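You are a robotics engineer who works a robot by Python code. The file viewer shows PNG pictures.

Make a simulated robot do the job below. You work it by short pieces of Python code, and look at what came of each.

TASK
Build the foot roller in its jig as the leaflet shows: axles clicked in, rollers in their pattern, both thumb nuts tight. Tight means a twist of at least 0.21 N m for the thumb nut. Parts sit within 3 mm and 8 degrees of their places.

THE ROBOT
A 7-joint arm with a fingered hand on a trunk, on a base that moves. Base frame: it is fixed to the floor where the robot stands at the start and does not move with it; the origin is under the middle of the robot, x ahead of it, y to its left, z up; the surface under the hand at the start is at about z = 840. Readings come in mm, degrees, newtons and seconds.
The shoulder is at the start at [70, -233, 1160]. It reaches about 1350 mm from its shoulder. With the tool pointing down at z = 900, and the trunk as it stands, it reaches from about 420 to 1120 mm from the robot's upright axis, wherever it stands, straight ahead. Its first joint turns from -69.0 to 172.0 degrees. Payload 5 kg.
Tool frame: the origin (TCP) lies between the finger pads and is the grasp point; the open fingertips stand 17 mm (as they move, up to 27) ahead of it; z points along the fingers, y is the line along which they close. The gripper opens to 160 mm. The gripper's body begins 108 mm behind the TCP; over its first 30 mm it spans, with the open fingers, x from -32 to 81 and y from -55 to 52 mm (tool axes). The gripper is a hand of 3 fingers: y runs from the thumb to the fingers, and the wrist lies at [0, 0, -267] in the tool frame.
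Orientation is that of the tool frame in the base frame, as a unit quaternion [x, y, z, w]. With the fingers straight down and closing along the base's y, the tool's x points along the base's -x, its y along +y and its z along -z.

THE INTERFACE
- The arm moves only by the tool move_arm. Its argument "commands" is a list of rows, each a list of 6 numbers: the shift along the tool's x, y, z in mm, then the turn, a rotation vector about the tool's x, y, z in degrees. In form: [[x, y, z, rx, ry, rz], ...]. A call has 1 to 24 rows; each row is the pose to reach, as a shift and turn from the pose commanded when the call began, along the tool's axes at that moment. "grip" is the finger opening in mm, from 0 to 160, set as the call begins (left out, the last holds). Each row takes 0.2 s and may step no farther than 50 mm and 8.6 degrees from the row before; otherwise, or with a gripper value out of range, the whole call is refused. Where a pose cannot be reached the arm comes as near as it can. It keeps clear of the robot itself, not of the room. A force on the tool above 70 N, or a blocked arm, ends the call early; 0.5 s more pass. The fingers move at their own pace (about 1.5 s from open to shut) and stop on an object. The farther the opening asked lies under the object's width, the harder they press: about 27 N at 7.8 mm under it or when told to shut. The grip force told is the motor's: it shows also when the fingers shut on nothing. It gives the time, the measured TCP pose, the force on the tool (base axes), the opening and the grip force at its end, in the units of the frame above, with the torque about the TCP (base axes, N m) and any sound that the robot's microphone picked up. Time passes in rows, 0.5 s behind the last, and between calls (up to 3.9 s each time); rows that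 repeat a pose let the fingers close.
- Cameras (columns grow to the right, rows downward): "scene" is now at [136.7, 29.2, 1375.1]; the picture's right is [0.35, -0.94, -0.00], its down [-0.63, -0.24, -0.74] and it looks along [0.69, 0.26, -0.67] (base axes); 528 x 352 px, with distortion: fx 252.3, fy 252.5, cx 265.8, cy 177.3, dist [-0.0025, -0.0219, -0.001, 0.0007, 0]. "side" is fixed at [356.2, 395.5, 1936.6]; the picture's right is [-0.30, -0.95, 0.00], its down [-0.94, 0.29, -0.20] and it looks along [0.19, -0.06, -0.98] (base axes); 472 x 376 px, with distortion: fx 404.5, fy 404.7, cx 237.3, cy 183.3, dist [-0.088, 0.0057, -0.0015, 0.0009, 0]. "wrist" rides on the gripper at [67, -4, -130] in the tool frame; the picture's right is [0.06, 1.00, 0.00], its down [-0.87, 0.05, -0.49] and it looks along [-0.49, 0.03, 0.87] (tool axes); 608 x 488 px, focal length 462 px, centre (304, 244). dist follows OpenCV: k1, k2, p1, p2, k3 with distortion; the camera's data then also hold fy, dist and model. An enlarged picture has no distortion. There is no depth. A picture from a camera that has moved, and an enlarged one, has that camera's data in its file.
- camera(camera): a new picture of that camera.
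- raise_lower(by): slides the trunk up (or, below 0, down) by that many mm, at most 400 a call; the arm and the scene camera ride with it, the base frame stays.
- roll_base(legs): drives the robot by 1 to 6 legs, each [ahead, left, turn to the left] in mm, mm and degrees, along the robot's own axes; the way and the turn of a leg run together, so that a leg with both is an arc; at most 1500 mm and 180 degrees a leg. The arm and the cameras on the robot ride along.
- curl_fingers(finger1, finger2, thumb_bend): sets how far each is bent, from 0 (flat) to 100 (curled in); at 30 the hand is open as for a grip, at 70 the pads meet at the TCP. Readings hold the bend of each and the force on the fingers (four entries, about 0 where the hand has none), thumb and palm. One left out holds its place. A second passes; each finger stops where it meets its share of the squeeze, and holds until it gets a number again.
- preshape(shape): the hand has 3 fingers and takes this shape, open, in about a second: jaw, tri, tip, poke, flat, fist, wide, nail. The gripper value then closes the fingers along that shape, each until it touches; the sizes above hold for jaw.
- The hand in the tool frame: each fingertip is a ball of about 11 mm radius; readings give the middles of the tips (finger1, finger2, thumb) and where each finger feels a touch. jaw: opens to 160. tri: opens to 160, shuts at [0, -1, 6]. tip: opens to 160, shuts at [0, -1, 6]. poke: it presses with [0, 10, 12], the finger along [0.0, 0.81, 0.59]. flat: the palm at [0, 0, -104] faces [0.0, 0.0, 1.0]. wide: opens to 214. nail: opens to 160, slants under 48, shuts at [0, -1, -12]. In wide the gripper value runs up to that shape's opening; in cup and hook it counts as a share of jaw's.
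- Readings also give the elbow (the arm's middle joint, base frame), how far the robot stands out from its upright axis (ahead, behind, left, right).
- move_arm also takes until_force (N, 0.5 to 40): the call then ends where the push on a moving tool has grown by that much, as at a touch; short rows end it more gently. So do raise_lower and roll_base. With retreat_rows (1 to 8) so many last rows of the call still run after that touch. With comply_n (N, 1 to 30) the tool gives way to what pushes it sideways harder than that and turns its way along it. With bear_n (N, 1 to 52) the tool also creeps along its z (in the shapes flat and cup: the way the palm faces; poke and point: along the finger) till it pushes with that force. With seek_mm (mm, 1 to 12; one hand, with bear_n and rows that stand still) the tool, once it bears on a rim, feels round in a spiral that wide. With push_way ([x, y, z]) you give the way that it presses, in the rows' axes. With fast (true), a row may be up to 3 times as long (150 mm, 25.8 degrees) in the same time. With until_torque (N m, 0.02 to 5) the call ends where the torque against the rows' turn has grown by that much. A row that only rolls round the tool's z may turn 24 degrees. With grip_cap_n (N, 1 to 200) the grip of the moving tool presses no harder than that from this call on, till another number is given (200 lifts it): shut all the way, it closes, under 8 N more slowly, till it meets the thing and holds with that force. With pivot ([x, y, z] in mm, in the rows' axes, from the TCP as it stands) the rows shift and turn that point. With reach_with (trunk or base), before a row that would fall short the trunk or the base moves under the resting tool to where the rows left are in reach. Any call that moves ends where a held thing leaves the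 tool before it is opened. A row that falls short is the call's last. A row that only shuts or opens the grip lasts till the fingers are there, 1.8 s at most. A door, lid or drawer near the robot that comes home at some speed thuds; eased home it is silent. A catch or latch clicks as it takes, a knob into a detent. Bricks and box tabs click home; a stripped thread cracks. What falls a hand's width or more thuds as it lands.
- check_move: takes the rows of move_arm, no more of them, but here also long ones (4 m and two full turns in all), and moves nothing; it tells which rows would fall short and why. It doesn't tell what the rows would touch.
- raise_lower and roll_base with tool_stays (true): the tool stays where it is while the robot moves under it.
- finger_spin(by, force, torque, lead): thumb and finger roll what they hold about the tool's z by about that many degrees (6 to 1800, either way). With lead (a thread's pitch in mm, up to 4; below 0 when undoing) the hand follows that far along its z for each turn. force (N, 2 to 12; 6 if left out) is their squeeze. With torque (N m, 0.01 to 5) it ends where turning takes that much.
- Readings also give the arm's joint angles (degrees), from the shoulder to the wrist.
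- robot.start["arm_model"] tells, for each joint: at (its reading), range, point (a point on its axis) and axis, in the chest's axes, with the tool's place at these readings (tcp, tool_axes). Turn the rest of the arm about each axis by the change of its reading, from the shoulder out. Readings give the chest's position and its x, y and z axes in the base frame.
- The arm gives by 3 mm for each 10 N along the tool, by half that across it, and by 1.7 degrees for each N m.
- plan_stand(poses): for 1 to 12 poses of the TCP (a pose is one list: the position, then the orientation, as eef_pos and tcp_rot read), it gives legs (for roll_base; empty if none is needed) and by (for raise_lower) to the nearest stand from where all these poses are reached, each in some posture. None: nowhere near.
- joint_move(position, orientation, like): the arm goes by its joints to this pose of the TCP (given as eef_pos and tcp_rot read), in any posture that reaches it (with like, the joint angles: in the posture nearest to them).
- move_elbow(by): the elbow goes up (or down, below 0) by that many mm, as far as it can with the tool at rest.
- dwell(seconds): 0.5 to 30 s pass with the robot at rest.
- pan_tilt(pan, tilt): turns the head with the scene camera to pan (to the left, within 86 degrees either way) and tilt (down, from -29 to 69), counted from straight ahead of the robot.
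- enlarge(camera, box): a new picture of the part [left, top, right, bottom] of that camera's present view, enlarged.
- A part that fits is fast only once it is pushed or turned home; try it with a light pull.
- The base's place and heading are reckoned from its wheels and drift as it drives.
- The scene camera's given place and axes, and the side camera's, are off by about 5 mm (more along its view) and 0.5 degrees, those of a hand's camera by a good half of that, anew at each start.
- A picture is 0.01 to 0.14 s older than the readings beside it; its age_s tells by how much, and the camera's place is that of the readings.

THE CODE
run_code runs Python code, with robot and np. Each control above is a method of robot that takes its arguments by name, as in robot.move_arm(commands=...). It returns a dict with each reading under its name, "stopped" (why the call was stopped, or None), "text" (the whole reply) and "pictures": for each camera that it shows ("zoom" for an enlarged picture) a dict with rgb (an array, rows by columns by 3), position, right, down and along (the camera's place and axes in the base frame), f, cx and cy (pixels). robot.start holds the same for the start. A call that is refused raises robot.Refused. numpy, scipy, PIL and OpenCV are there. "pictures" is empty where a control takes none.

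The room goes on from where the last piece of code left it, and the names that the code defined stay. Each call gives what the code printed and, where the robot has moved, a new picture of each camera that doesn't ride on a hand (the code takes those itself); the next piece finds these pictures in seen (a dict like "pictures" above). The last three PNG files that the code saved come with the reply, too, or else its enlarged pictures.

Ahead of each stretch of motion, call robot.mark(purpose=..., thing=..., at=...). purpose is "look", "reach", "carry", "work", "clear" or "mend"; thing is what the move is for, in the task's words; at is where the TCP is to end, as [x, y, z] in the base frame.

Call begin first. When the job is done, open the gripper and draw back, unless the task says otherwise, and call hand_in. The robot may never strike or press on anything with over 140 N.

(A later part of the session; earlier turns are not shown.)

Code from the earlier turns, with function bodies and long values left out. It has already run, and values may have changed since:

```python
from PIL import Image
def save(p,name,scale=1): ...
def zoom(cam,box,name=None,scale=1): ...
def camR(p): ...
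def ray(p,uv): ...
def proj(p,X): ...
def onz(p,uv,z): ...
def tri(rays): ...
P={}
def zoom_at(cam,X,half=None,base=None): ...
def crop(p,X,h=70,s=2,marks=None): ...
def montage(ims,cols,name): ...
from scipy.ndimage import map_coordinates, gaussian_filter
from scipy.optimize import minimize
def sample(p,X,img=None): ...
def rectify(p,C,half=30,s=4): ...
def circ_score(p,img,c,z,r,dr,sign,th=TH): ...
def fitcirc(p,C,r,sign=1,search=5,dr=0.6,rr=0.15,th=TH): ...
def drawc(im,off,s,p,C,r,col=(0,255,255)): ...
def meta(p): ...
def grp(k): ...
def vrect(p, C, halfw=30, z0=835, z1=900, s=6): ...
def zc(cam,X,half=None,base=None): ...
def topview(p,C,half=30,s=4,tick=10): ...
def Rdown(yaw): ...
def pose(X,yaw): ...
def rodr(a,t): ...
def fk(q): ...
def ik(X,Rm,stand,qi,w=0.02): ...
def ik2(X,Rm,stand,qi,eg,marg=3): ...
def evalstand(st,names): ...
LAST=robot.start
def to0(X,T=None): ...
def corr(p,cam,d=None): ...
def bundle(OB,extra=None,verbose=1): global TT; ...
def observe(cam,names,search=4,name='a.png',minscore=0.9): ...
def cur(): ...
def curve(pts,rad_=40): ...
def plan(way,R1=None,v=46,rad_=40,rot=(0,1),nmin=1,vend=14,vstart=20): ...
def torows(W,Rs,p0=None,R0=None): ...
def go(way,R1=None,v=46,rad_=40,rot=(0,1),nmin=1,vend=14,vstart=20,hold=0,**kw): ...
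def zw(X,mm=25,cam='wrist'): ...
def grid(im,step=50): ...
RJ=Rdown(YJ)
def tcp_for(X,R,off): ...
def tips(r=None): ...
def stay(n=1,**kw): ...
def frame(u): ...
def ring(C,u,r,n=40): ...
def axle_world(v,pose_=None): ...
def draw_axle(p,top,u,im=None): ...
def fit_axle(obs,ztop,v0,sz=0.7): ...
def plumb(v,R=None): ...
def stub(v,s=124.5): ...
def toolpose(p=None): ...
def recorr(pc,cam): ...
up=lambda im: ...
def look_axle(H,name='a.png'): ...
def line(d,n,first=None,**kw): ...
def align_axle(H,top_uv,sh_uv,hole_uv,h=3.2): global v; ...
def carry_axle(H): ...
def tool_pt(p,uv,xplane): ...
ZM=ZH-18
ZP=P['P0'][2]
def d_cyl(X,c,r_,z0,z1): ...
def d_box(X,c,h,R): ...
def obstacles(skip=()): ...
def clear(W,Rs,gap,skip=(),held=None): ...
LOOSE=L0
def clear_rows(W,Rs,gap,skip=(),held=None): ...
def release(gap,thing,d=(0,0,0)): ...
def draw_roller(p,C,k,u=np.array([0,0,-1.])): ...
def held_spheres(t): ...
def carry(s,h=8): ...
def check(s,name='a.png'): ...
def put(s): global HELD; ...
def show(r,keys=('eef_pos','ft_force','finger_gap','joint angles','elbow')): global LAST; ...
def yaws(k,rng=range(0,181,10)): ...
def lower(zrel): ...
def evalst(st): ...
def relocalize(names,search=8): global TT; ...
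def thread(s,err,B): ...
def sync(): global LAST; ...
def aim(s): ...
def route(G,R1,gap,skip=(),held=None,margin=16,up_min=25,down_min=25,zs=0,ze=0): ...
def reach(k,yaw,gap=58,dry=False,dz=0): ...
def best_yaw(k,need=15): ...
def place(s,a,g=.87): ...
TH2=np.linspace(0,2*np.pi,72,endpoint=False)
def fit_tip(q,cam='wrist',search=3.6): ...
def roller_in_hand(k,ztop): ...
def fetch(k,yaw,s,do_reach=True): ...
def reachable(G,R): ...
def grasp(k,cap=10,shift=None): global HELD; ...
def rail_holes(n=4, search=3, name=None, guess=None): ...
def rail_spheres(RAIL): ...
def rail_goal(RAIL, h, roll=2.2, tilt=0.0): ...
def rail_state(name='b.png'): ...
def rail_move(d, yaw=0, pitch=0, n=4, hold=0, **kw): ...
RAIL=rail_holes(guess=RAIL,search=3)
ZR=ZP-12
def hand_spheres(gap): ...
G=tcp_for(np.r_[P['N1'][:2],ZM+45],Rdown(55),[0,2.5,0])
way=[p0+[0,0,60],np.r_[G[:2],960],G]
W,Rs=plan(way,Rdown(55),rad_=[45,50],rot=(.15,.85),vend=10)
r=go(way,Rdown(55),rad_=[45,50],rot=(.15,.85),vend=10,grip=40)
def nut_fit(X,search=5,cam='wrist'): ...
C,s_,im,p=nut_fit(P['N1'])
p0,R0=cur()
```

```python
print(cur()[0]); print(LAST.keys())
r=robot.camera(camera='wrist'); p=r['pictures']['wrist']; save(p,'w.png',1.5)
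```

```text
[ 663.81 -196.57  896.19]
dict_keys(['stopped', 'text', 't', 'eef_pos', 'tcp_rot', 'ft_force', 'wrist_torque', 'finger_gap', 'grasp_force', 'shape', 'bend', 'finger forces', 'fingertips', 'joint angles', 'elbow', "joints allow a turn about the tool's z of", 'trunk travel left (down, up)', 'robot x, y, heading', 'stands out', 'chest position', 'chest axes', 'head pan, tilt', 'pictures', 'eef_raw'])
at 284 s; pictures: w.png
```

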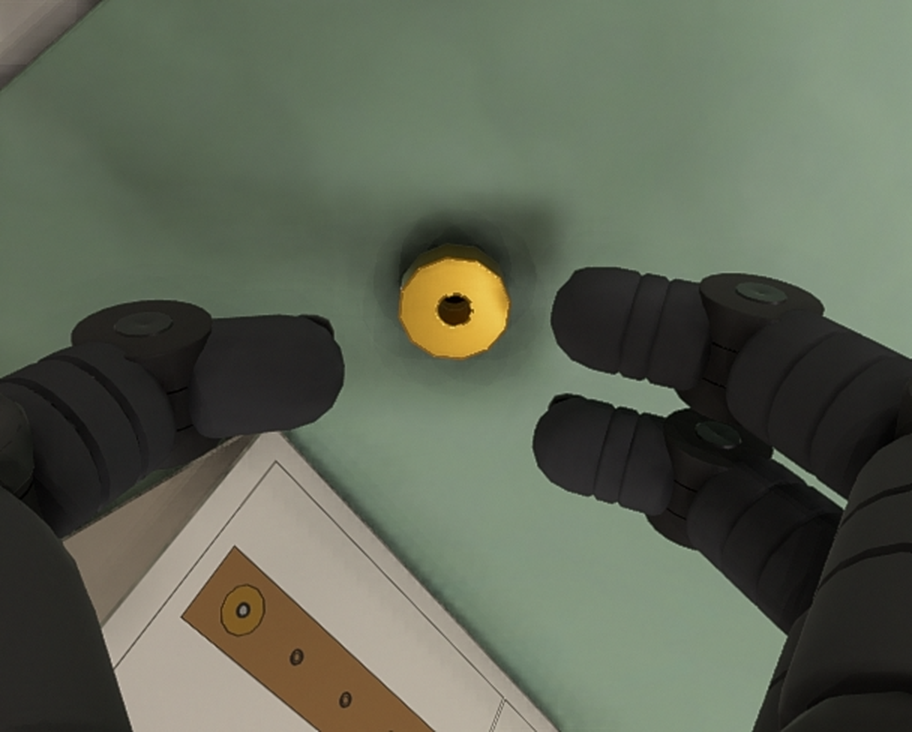

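```python
sync(); p0,R0=cur()
X=p0+R0.apply([-5.1,2.4,31.9]); C,s_,im,p=nut_fit(X); loc=R0.inv().apply(C-p0); print(loc,s_)
robot.mark(purpose='reach',thing='thumb nut',at=[float(C[0]),float(C[1]),853.])
dx,dy=loc[0],loc[1]-2.0
rows=[[dx*.7,dy*.7,8,0,0,0],[dx,dy,20,0,0,0],[dx,dy,31,0,0,0],[dx,dy,37,0,0,0],[dx,dy,39.5,0,0,0]]
r=show(robot.move_arm(commands=rows)); tips(); sync(); p0,R0=cur()
C,s_,im,p=nut_fit(C); print(R0.inv().apply(C-p0),s_)
r=robot.camera(camera='wrist'); save(r['pictures']['wrist'],'w.png',1.5)
from PIL import Image
Image.fromarray(im).save('n.png')
```

```text
[-5.04  2.31 31.9 ] 0.7383168544672687
t=285.6  rpy [ 0.1 -0.1 55.1] eef_pos=[666.9, -190.5, 858.1] ft_force=[0.0, 0.1, -0.2] finger_gap=39.0 joint angles=[119.4, 46.6, -134.3, 82.4, -70.8, 22.1, -35.6] elbow=[246.2, -200.6, 1332.9] 
   tips [[15.5, 31.4, -12.7], [-14.9, 30.8, -11.8], [-0.2, -32.2, -12.8]] ff [0.1, 0.0, 0.0, 0.0, 0.0, 0.0] tq [0.05, -0.04, 0.03]
[ 1.37  2.02 -7.73] 0.7318063572184998
at 286 s; pictures: scene, side, w.png, n.png
```

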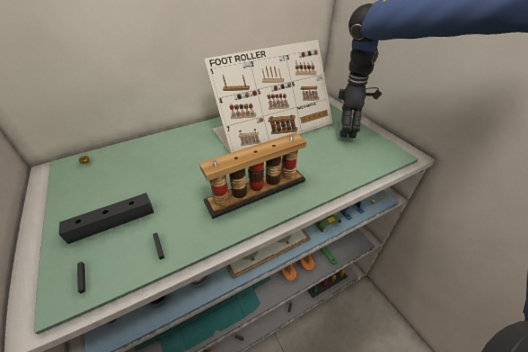

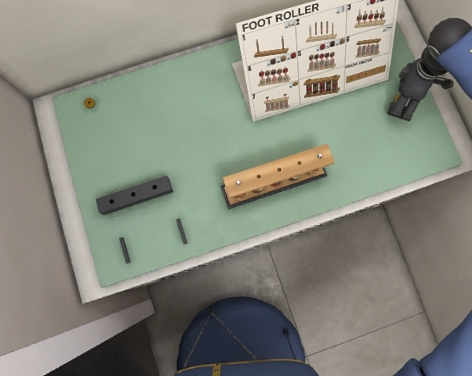

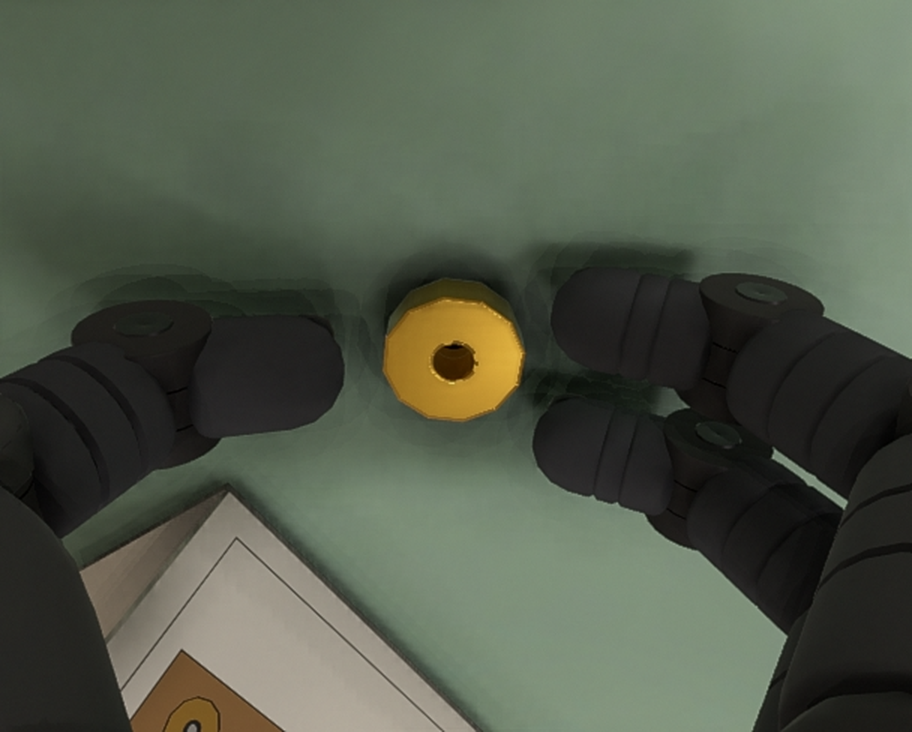

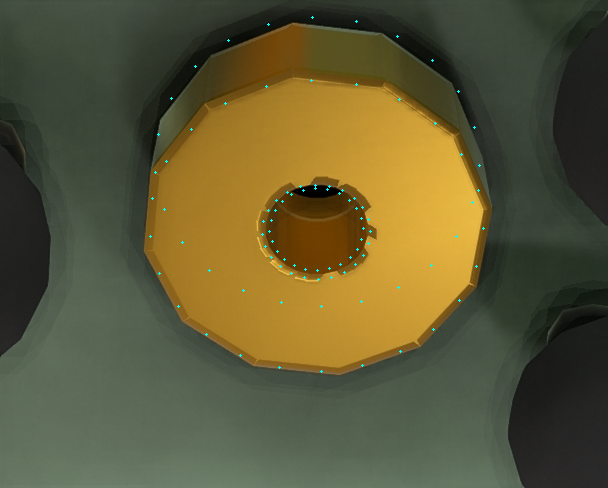

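```python
r=show(robot.move_arm(commands=[[1,0,2,0,0,0],[1,0,4,0,0,0],[1,0,5.5,0,0,0],[1,0,7,0,0,0],[1,0,8.5,0,0,0],[1,0,10,0,0,0]],until_force=2.5)); tips(); print(r['text'][:600])
sync(); p0,R0=cur(); print(p0)
C,s_,im,p=nut_fit(C); print(R0.inv().apply(C-p0),s_)
r=robot.camera(camera='wrist'); save(r['pictures']['wrist'],'w.png',1.5)
```

```text
t=287.4 STOP stopped in row 6: the force on the tool changed by as much as was asked; the commanded pose now lies on the row's line, as far along as the tool got rpy [ 0.1 -0.1 55.1] eef_pos=[667.0, -191.7, 851.2] ft_force=[0.3, -0.3, 0.4] finger_gap=39.0 joint angles=[118.9, 46.7, -134.2, 82.4, -70.4, 21.8, -35.6] elbow=[248.8, -204.4, 1327.9] {'stopped in row 6': "the force on the tool changed by as much as was asked; the commanded pose now lies on the row's line, as far along as the tool got"}
   tips [[14.5, 30.0, -12.5], [-14.9, 30.8, -11.8], [-0.2, -32.2, -12.8]] ff [0.2, 0.1, 0.0, 0.0, 0.0, 0.0] tq [-0.03, -0.02, 0.0]
t: 287.4
eef_pos: [667.0, -191.7, 851.2]
tcp_rot: [-0.463, 0.887, 0.001, 0.0]
ft_force: [0.3, -0.3, 0.4]
wrist_torque: [-0.03, -0.02, 0.0]
finger_gap: 39.0
grasp_force: 0.1
shape: nail
bend: [64.0, 65.0, 50.0]
finger forces: [0.2, 0.1, 0.0, 0.0, 0.0, 0.0]
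fingertips: [[14.5, 30.0, -12.5], [-14.9, 30.8, -11.8], [-0.2, -32.2, -12.8]]
joint angles: [118.9, 46.7, -134.2, 82.4, -70.4, 21.8, -35.6]
elbow: [248.8, -204.4, 1327.9]
joints allow a turn about the tool's z of: [210.0, -140.0]
trunk travel left (down, up): [-547.0, 393.0]
robot x, y, heading: [-49.1, 501.4, -12.4]
stands out: [937.0, 280.0
[ 666.79 -192.52  851.11]
[ -0.16   2.35 -13.17] 0.7053400023186732
at 287 s; pictures: scene, side, w.png
```

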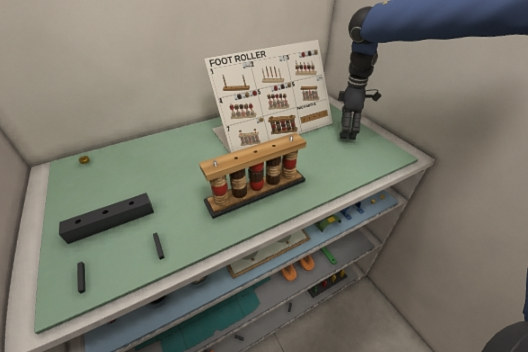

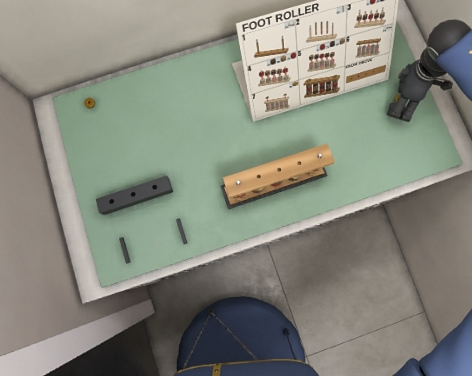

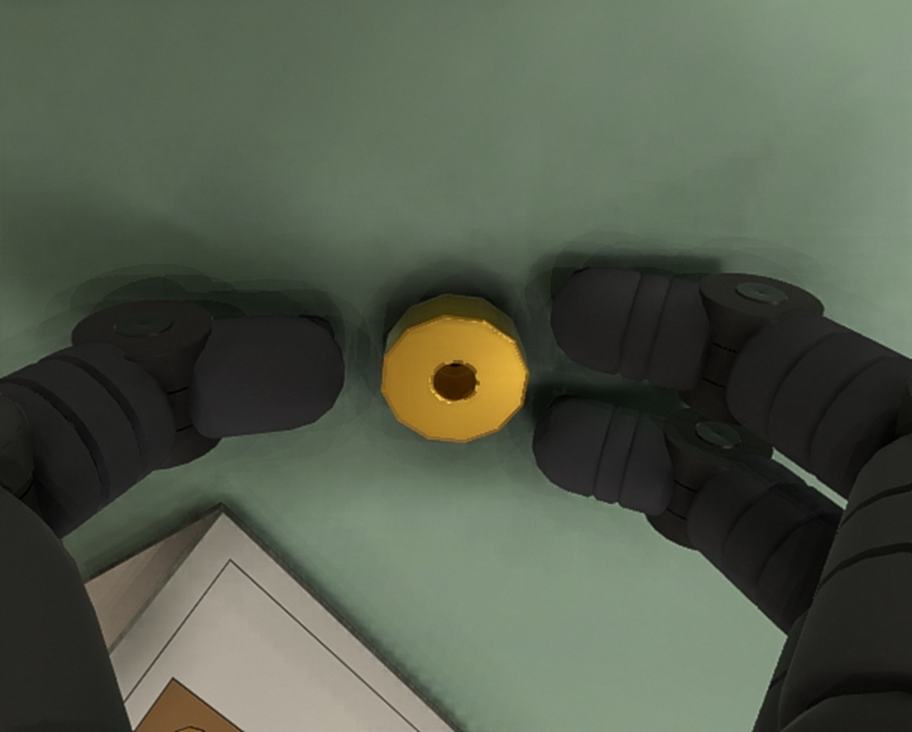

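```python
r=stay(1,grip=0,grip_cap_n=5,bear_n=3); tips(); print(r['grasp_force'], r.get('touch'))
sync(); p0,R0=cur(); print(p0)
C,s_,im,p=nut_fit(C); print(R0.inv().apply(C-p0),s_)
r=robot.camera(camera='wrist'); save(r['pictures']['wrist'],'w.png',1.5)
Image.fromarray(im).save('n.png')
```

```text
t=289.1  rpy [ 0.1 -0.1 55.1] eef_pos=[666.2, -192.8, 850.9] ft_force=[-0.5, -0.6, 3.1] finger_gap=19.0 joint angles=[118.8, 46.8, -134.2, 82.4, -70.4, 21.7, -35.5] elbow=[244.0, -201.5, 1330.3] 
   tips [[14.9, 17.6, -11.9], [-15.2, 18.2, -12.5], [0.4, -23.0, -13.4]] ff [2.6, 2.4, 0.0, 0.0, 4.4, 0.0] tq [0.01, 0.01, -0.01]
4.7 [[10.0, 13.7, -10.2], [-9.1, 13.0, -9.4], [0.6, -14.6, -12.5]]
[ 665.19 -192.84  850.94]
[ -1.36   1.19 -13.35] 0.676597432922999
at 289 s; pictures: scene, side, w.png, n.png
```

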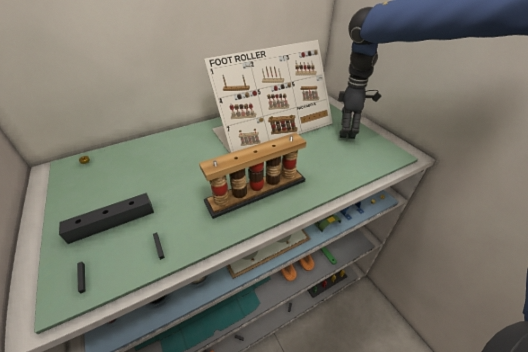

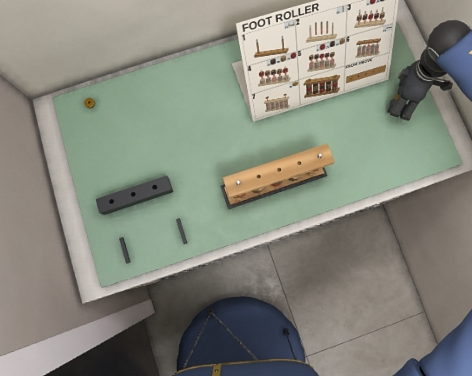

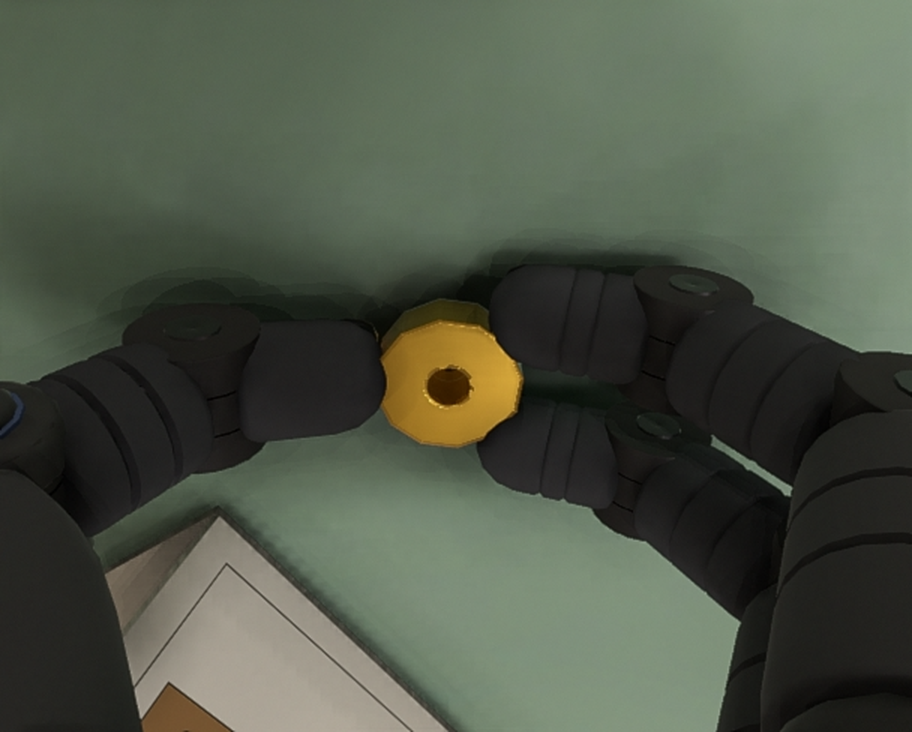

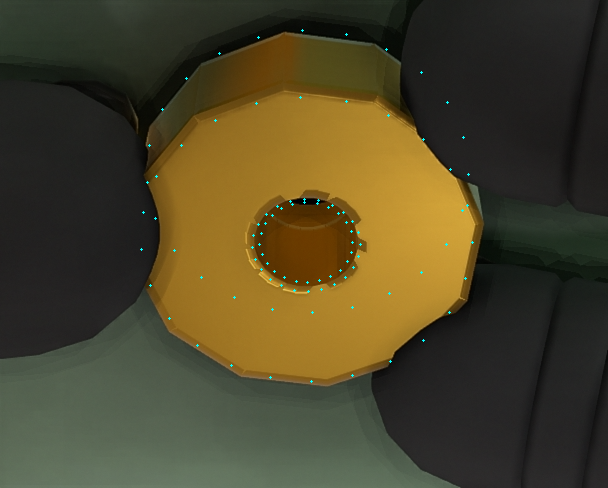

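```python
if 'N1' in LOOSE: LOOSE.remove('N1')
robot.mark(purpose='carry',thing='thumb nut',at=[float(P['P4'][0]),float(P['P4'][1]),1002.])
r=show(robot.move_arm(commands=[[0,0,-8*i,0,0,0] for i in (1,2,3,4)])); tips(); print(r['grasp_force'], r.get('touch'))
sync(); p0,R0=cur(); print(p0)
C,s_,im,p=nut_fit(p0+R0.apply([0,1,-11])); print(R0.inv().apply(C-p0),s_)
r=robot.camera(camera='wrist'); save(r['pictures']['wrist'],'w.png',1.5)
Image.fromarray(im).save('n.png')
```

```text
t=290.3  rpy [-0.1 -0.1 55.1] eef_pos=[666.2, -192.0, 883.0] ft_force=[1.1, 0.2, -0.2] finger_gap=18.6 joint angles=[120.9, 46.7, -133.6, 82.2, -72.8, 22.8, -36.4] elbow=[239.3, -203.3, 1342.9] 
   tips [[14.9, 17.6, -11.9], [-15.2, 18.2, -12.5], [0.4, -23.0, -13.4]] ff [1.7, 2.0, 0.0, 0.0, 3.7, 0.0] tq [0.02, 0.01, -0.01]
4.5 [[8.2, 11.4, -12.2], [-9.2, 11.6, -11.9], [-0.2, -12.7, -13.8]]
[ 666.29 -191.79  883.54]
[ -2.24   1.23 -11.  ] 0.6684642651671191
at 290 s; pictures: scene, side, w.png, n.png
```

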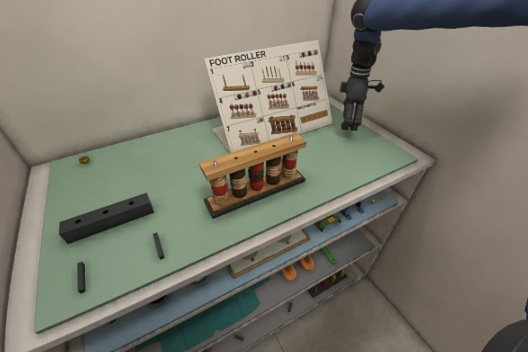

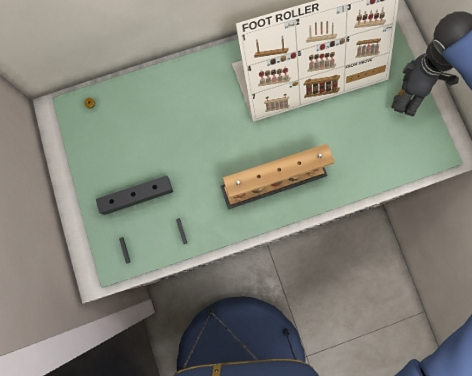

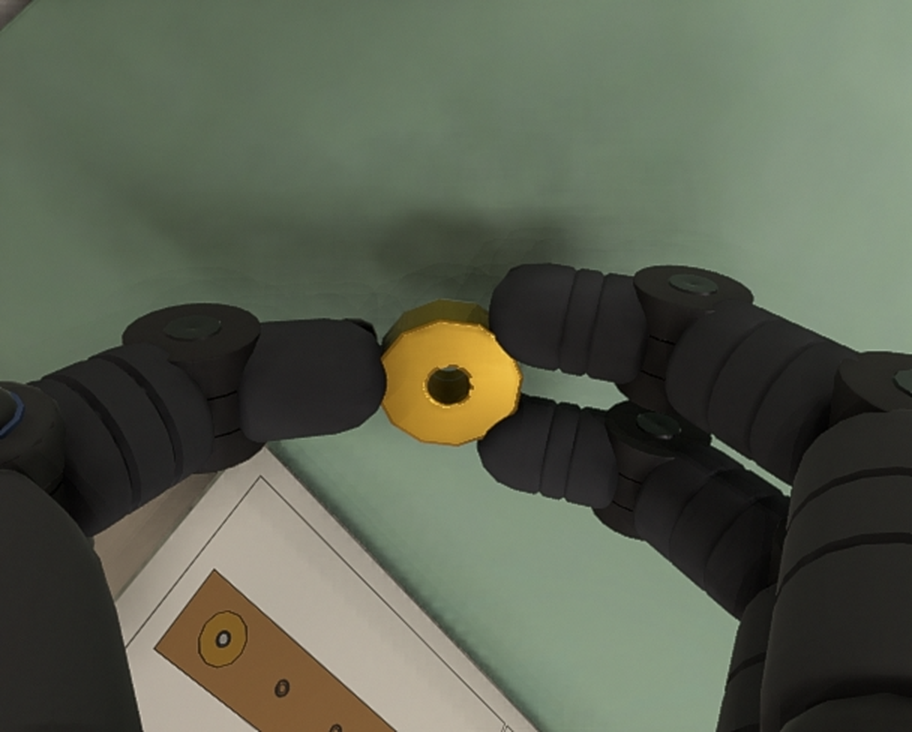

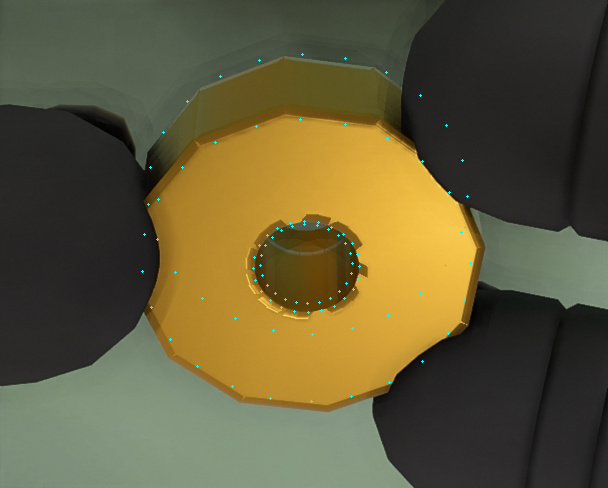

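```python
C,s_,im,p=nut_fit(p0+R0.apply([-1.4,1.2,-12.7])); NOFF=R0.inv().apply(C-p0); print(NOFF)
G=np.r_[P['P4'][:2],ZP+47]-RJ.apply([NOFF[0],NOFF[1],0])
way=[np.array([655,-175,990.]),np.array([565,50,1085.]),G]
W,Rs=plan(way,RJ,40,[70,60],(0.15,.85),1,10,16)
print(np.round(W)); print(robot.check_move(commands=torows(W,Rs))['text'][:400])
print(clear_rows(W,Rs,80,(),None).round())
```

```text
[ -1.47   1.   -12.7 ]
[[ 665. -190.  898.]
 [ 662. -185.  925.]
 [ 656. -174.  960.]
 [ 647. -154.  989.]
 [ 636. -126. 1010.]
 [ 623.  -95. 1024.]
 [ 610.  -63. 1037.]
 [ 597.  -31. 1051.]
 [ 585.    1. 1064.]
 [ 572.   34. 1073.]
 [ 561.   69. 1071.]
 [ 553.   98. 1062.]
 [ 549.  116. 1053.]
 [ 547.  124. 1049.]]
every row is in reach
fingertips at the last pose, as now bent (base frame): [[530.0, 109.0, 1059.0], [529.0, 139.0, 1059.0], [570.0, 125.0, 1061.0]]
[ 32.  42.  53.  67.  84. 100. 115. 102.  86.  74.  64.  55.  49.  46.]
at 290 s; pictures: scene, side, 1158_zoom.png
```

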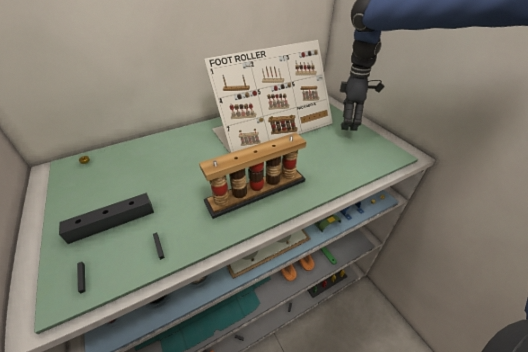

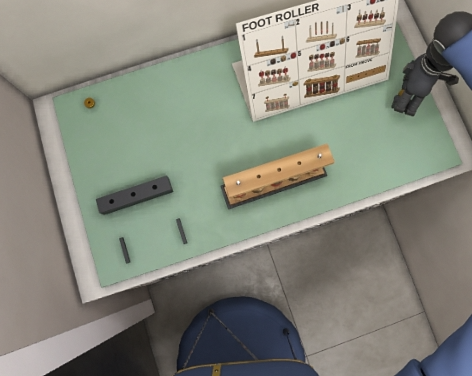

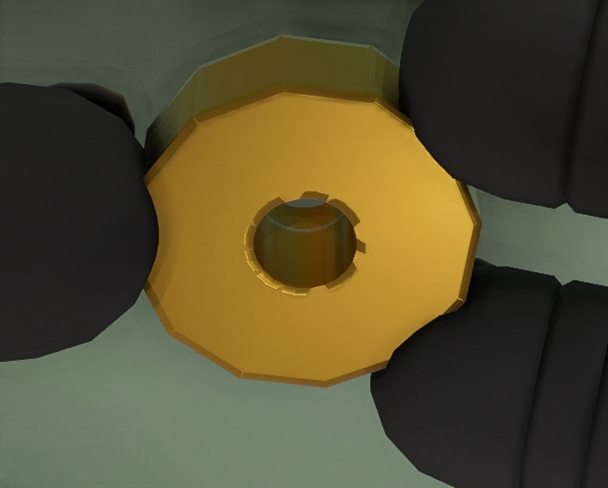

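```python
r=go(way,RJ,v=40,rad_=[70,60],rot=(0.15,.85),vend=10,vstart=16); tips(); print(r['grasp_force'], r.get('touch'))
print(sync()); p0,R0=cur(); print(p0)
C,s_,im,p=nut_fit(p0+R0.apply(NOFF),search=2); print(R0.inv().apply(C-p0),s_)
d,s2,im2=fit_tip('P4',search=5); print(d,s2); S=np.r_[P['P4'][:2],ZP]+d; print('stud in tool',R0.inv().apply(S-p0))
r=robot.camera(camera='wrist'); HOV=corr(r['pictures']['wrist'],'wrist'); save(r['pictures']['wrist'],'w.png',1.5)
Image.fromarray(im2).save('n.png')
```

```text
t=293.7  rpy [ 0.   0.  91.3] eef_pos=[547.9, 126.1, 1046.1] ft_force=[-1.1, -0.7, -0.6] finger_gap=18.6 joint angles=[138.2, 39.9, -124.2, 116.9, -73.8, 31.0, -33.1] elbow=[210.0, -138.7, 1480.5] 
   tips [[14.9, 17.6, -11.9], [-15.2, 18.2, -12.5], [0.4, -23.0, -13.4]] ff [1.7, 2.0, 0.0, 0.0, 3.6, 0.0] tq [0.0, -0.05, -0.02]
4.9 [[8.3, 11.5, -11.6], [-9.0, 11.2, -11.9], [0.0, -13.3, -13.4]]
[-0.89 -2.28  0.92]
[ 547.01  123.82 1047.02]
[ -1.37   1.16 -12.7 ] 0.631156880550797
[ 0.32 -0.8   0.  ] 0.3629474481481005
stud in tool [-0.55  1.11 44.61]
at 294 s; pictures: scene, side, w.png, n.png
```

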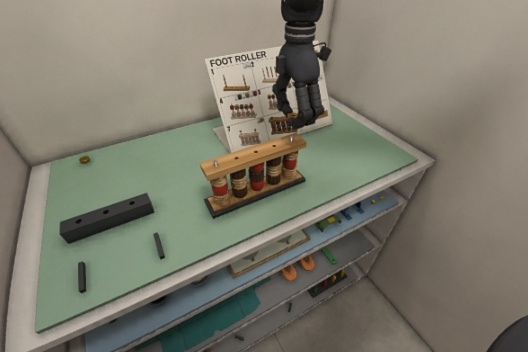

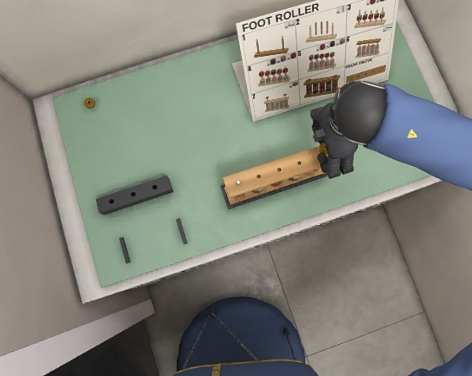

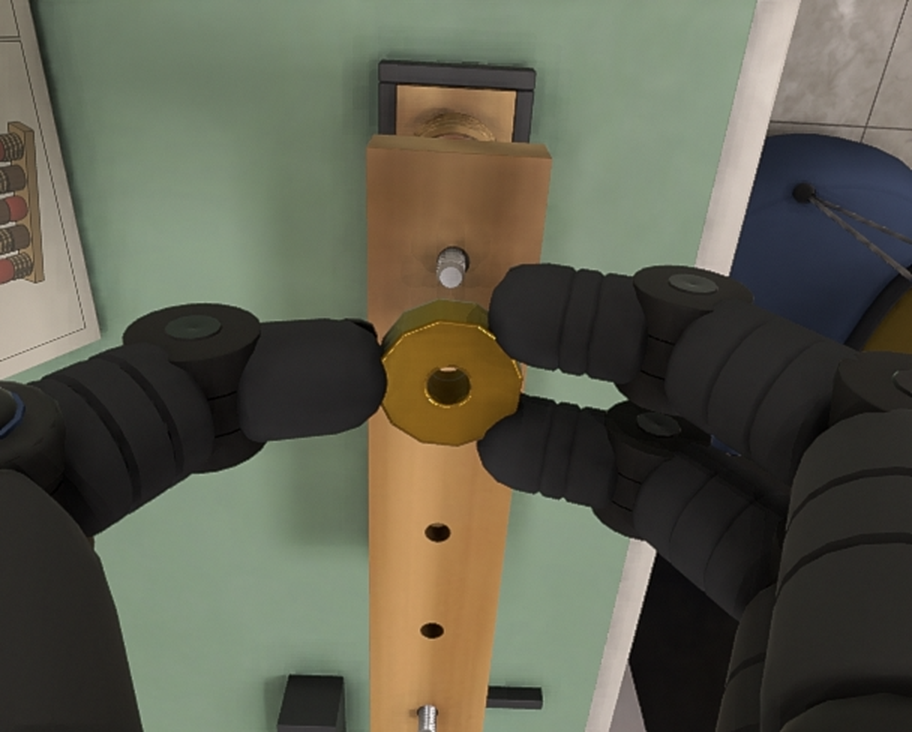

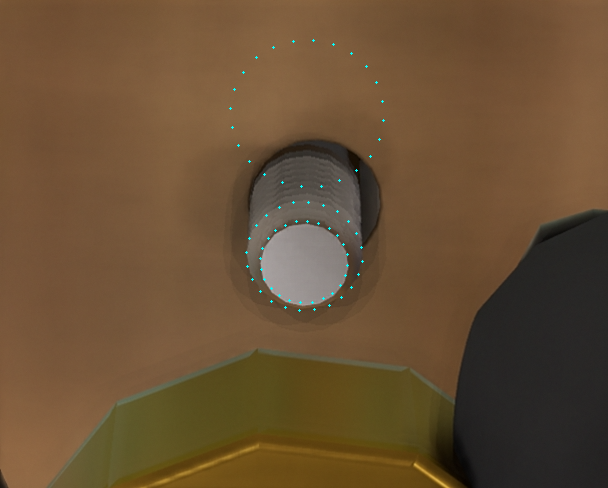

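```python
import cv2
pz=zw(S-[0,0,6],9,'wrist'); save(pz,'thr.png',1)
HOVS=S.copy()
def rect(p,c,z,half=(34,50),res=.2):
    xs=np.arange(-half[0],half[0],res); ys=np.arange(-half[1],half[1],res); XX,YY=np.meshgrid(xs,ys)
    pts=np.c_[XX.ravel()+c[0],YY.ravel()+c[1],np.full(XX.size,z)]
    return sample(p,pts,p['rgb'].astype(float)).reshape(len(ys),len(xs),3)
HOVZ=corr(zw(np.r_[S[:2]+[0,-15],ZR],45,'wrist'),'wrist')
rows=[[.5,.3,10,0,0,0],[.8,.5,24,0,0,0],[.8,.5,34,0,0,0],[.8,.5,39,0,0,0],[.8,.5,41,0,0,0]]
r=show(robot.move_arm(commands=rows,until_force=2)); tips(); print(sync()); p0,R0=cur(); print(p0)
NOWZ=corr(zw(np.r_[S[:2]+[0,-15],ZR],45,'wrist'),'wrist')
A=rect(HOVZ,S[:2]+[0,-15],ZR,(34,30)); B=rect(NOWZ,S[:2]+[0,-15],ZR,(34,30))
Image.fromarray(np.hstack([A,B]).clip(0,255).astype(np.uint8)).resize((1360,600)).save('n.png')
r=robot.camera(camera='wrist'); save(r['pictures']['wrist'],'w.png',1.5)
```

```text
t=295.8  rpy [-0.  -0.2 91.3] eef_pos=[548.0, 124.0, 1003.9] ft_force=[0.6, -0.8, -0.8] finger_gap=18.5 joint angles=[135.4, 40.4, -125.3, 118.4, -71.4, 27.3, -31.7] elbow=[220.9, -146.0, 1461.3] 
   tips [[14.8, 18.1, -12.6], [-15.0, 17.4, -13.3], [-0.1, -23.1, -13.3]] ff [1.8, 2.0, 0.0, 0.0, 3.7, 0.0] tq [-0.02, 0.0, -0.05]
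[-1.63 -0.88  1.33]
[ 546.37  123.12 1005.23]
at 296 s; pictures: scene, side, thr.png, n.png, w.png
```

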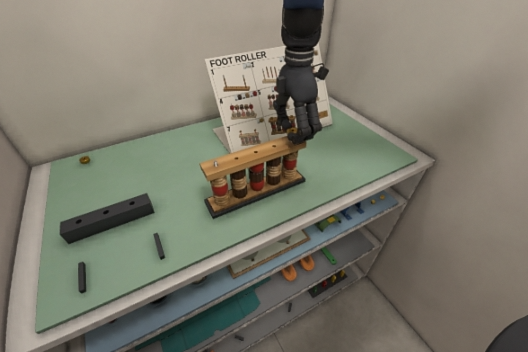

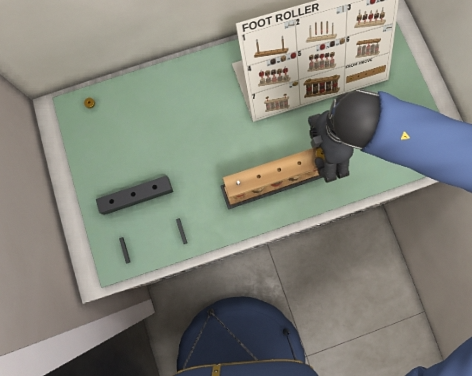

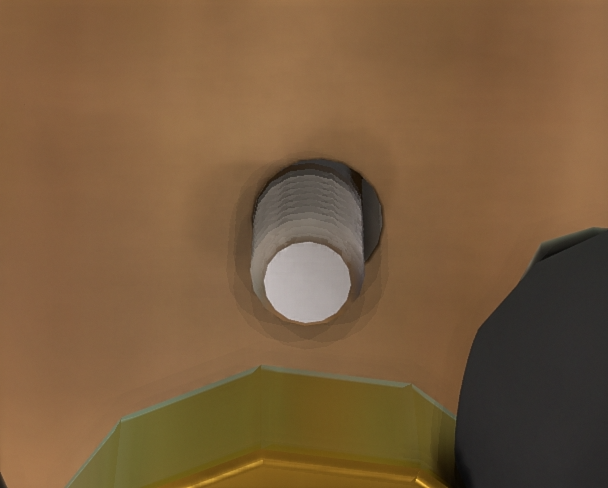

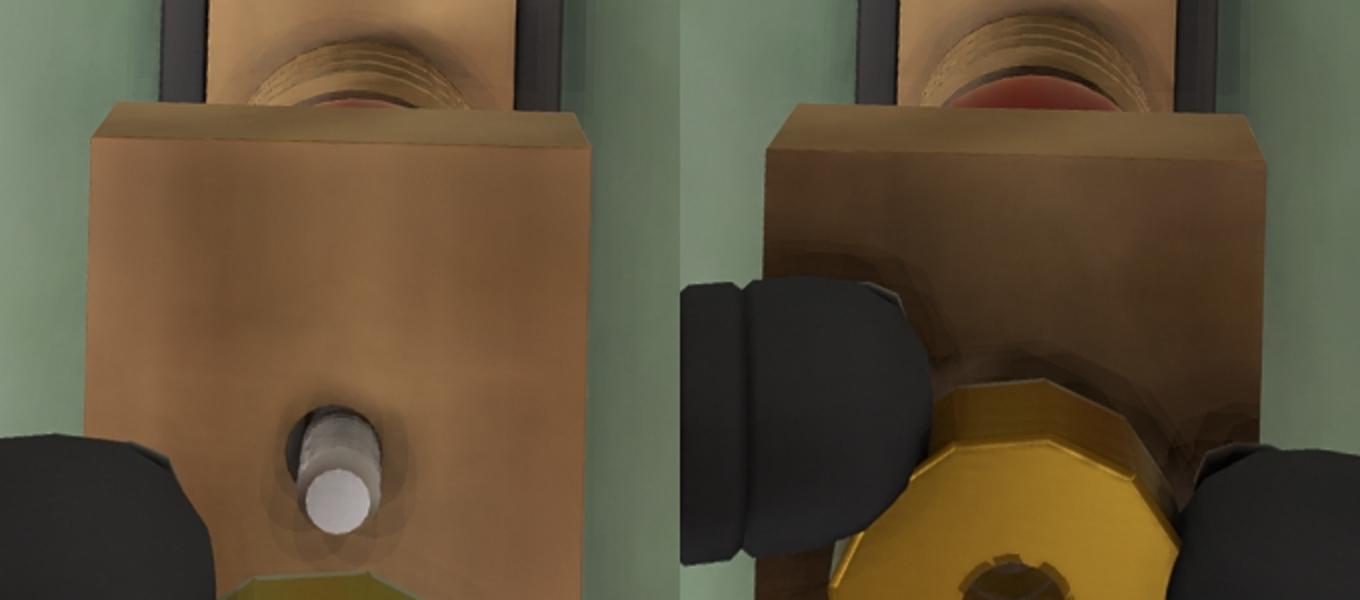

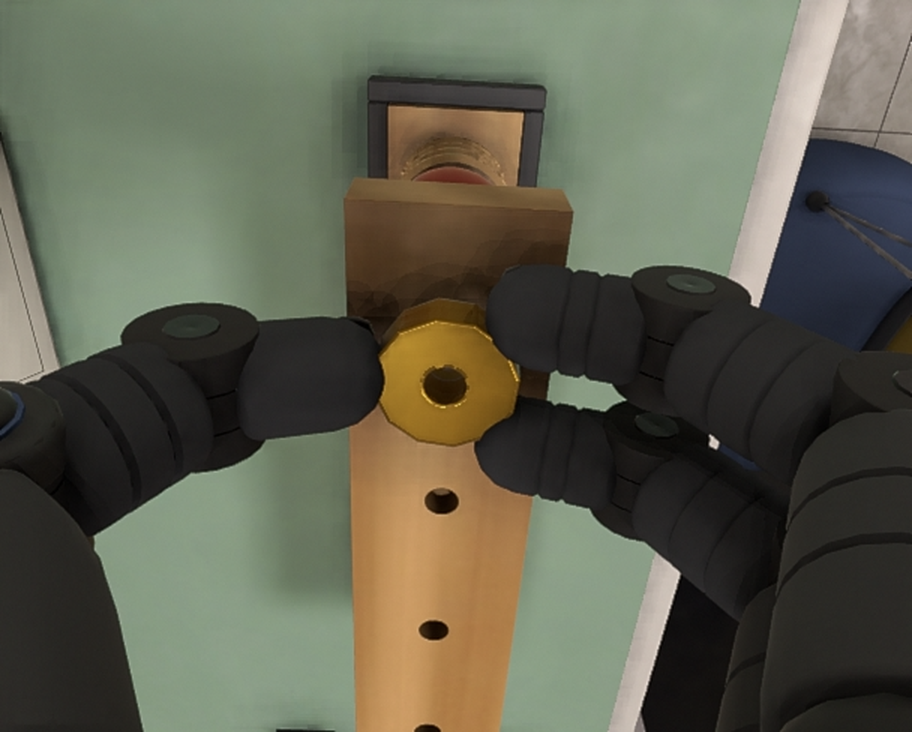

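```python
S2=S+[-.45,1.2,0]
C,s_,im,p=nut_fit(p0+R0.apply(NOFF),search=2); nl=R0.inv().apply(C-p0); sl=R0.inv().apply(S2-p0); print(nl,sl,s_)
Image.fromarray(im).save('n.png')
pz=zw(S+[0,0,4],35,'scene'); save(pz,'s.png',1.3)
pz=zw(S+[0,0,4],40,'side'); save(pz,'d.png',1.3)
```

```text
[ -1.25   0.23 -12.7 ] [-2.39  0.88  2.82] 0.6431164444312368
at 296 s; pictures: n.png, s.png, d.png
```

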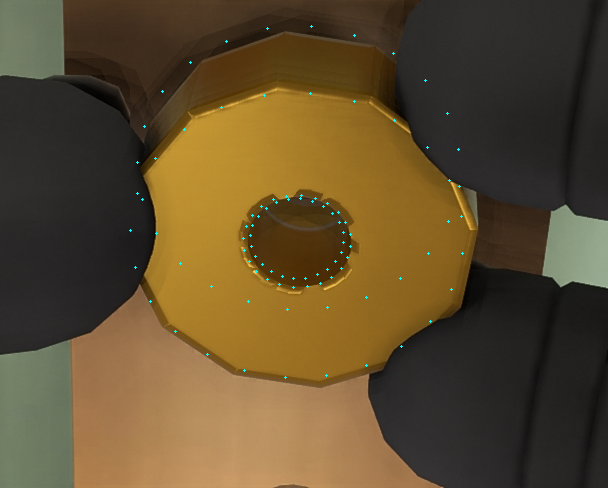

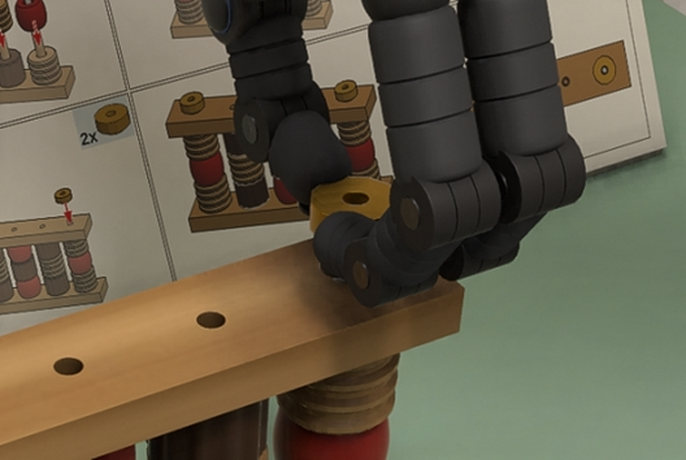

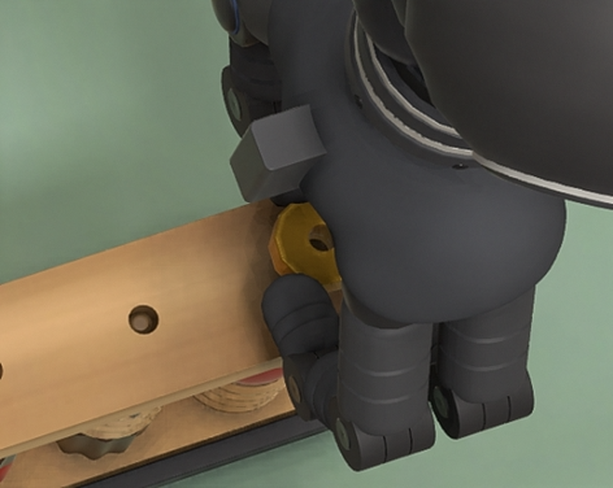

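```python
a,b=-1.0,.65
rows=[[a,b,.5,0,0,0],[a,b,1.5,0,0,0]]+[[a,b,z,0,0,0] for z in (2.5,3.5,4.5,5.5,6.5,7.5,8.5,9.5)]
r=show(robot.move_arm(commands=rows,until_force=2)); tips(); print(r.get('touch')); print(sync()); p0,R0=cur(); print(p0)
def look4(S,HOVZ):
    global NOWZ
    p0,R0=cur()
    NOWZ=corr(zw(np.r_[S[:2]+[0,-15],ZR],45,'wrist'),'wrist')
    A=rect(HOVZ,S[:2]+[0,-15],ZR,(34,30)); B=rect(NOWZ,S[:2]+[0,-15],ZR,(34,30))
    Image.fromarray(np.hstack([A,B]).clip(0,255).astype(np.uint8)).resize((1360,600)).save('r.png')
    C,s_,im,p=nut_fit(p0+R0.apply(NOFF),search=3); print('nut',R0.inv().apply(C-p0),C,s_); Image.fromarray(im).save('n.png')
    pz=zw(S+[0,0,4],35,'scene'); save(pz,'s.png',1.3)
look4(S,HOVZ)
```

```text
t=297.7 STOP stopped in row 7: the force on the tool changed by as much as was asked; the commanded pose now lies on the row's line, as far along as the tool got rpy [-0.2 -0.2 91.3] eef_pos=[547.0, 123.6, 1003.5] ft_force=[0.1, -0.9, 0.3] finger_gap=18.6 joint angles=[135.2, 40.5, -125.3, 118.6, -71.3, 27.0, -31.6] elbow=[217.9, -149.3, 1460.2] {'stopped in row 7': "the force on the tool changed by as much as was asked; the commanded pose now lies on the row's line, as far along as the tool got"}
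   tips [[15.1, 17.4, -12.3], [-14.6, 16.4, -13.4], [-0.1, -23.1, -13.3]] ff [2.1, 2.4, 0.0, 0.0, 4.0, 0.1] tq [-0.02, 0.0, -0.03]
[[7.8, 11.2, -12.8], [-8.5, 10.7, -13.0], [0.2, -13.6, -13.4]]
[-1.03  0.18 -1.74]
[ 545.97  123.78 1001.76]
nut [ -1.35   0.13 -12.7 ] [ 545.82  125.12 1014.46] 0.6454921365095242
at 298 s; pictures: scene, side, r.png, n.png, s.png
```

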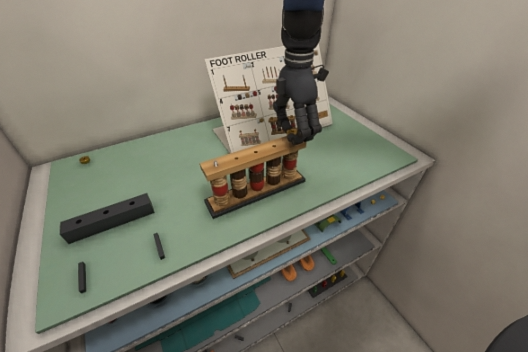

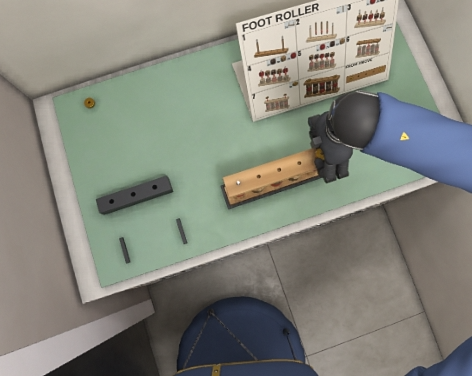

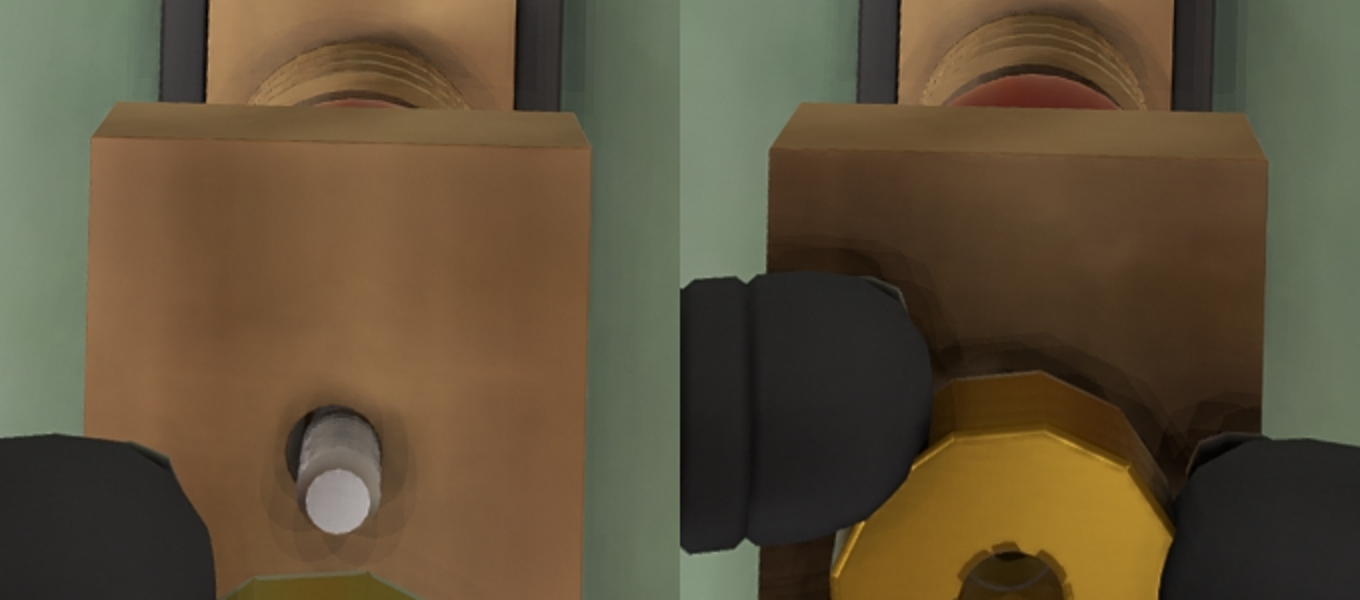

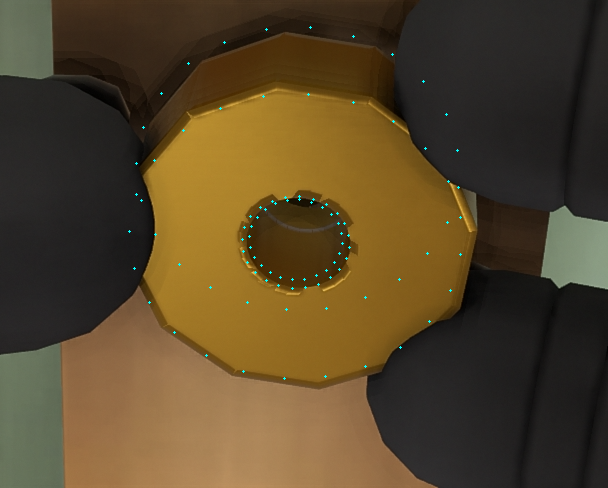

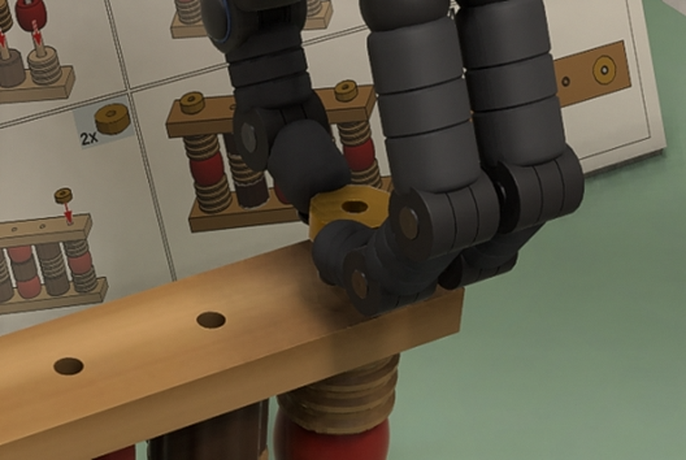

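```python
print(LAST["joints allow a turn about the tool's z of"])
robot.mark(purpose='work',thing='thumb nut',at=[float(p0[0]),float(p0[1]),1001.])
SC0=corr(zw(S+[0,0,4],35,'scene'),'scene')
rows=[[0,0,0,0,0,0]]+[[0,0,0,0,0,a] for a in (8,22,40,60,80,100,120,140,160,174,180)]
r=show(robot.move_arm(commands=rows,bear_n=3,until_torque=.12)); tips(); print(r.get('touch')); print(r['text'][-500:]); print(sync()); p0,R0=cur(); print(p0)
look4(S,HOVZ)
```

```text
[200.0, -140.0]
t=301.1  rpy [ -0.2  -0.1 -89. ] eef_pos=[546.5, 125.6, 995.2] ft_force=[-2.3, 4.6, 1.6] finger_gap=17.9 joint angles=[123.1, 44.5, -109.0, 117.8, -83.9, 22.5, 147.3] elbow=[246.6, -179.8, 1377.6] 
   tips [[15.3, 17.7, -11.6], [-15.2, 17.1, -12.2], [0.4, -23.1, -12.9]] ff [4.6, 1.4, 0.1, 0.1, 5.5, 0.0] tq [-0.03, -0.03, 0.01]
[[8.7, 12.0, -12.7], [-9.1, 11.0, -12.1], [0.9, -13.0, -13.0]]
7, 12.0, -12.7], [-9.1, 11.0, -12.1], [0.9, -13.0, -13.0]]
joint angles: [123.1, 44.5, -109.0, 117.8, -83.9, 22.5, 147.3]
elbow: [246.6, -179.8, 1377.6]
joints allow a turn about the tool's z of: [20.0, -320.0]
trunk travel left (down, up): [-549.0, 391.0]
robot x, y, heading: [-49.1, 501.4, -12.4]
stands out: [748.0, 280.0, 280.0, 697.0]
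chest position: [-44.9, 495.5, 1157.8]
chest axes: [[0.9769, -0.2137, -0.0036], [0.2137, 0.9769, 0.0037], [0.0027, -0.0044, 1.0]]
head pan, tilt: [-15.0, 41.9]
[ 1.23 -1.1  -1.72]
[547.73 124.5  993.48]
nut [ -0.87   0.72 -12.7 ] [ 548.48  123.65 1006.18] 0.6488073666258951
at 301 s; pictures: scene, side, r.png, n.png, s.png
```

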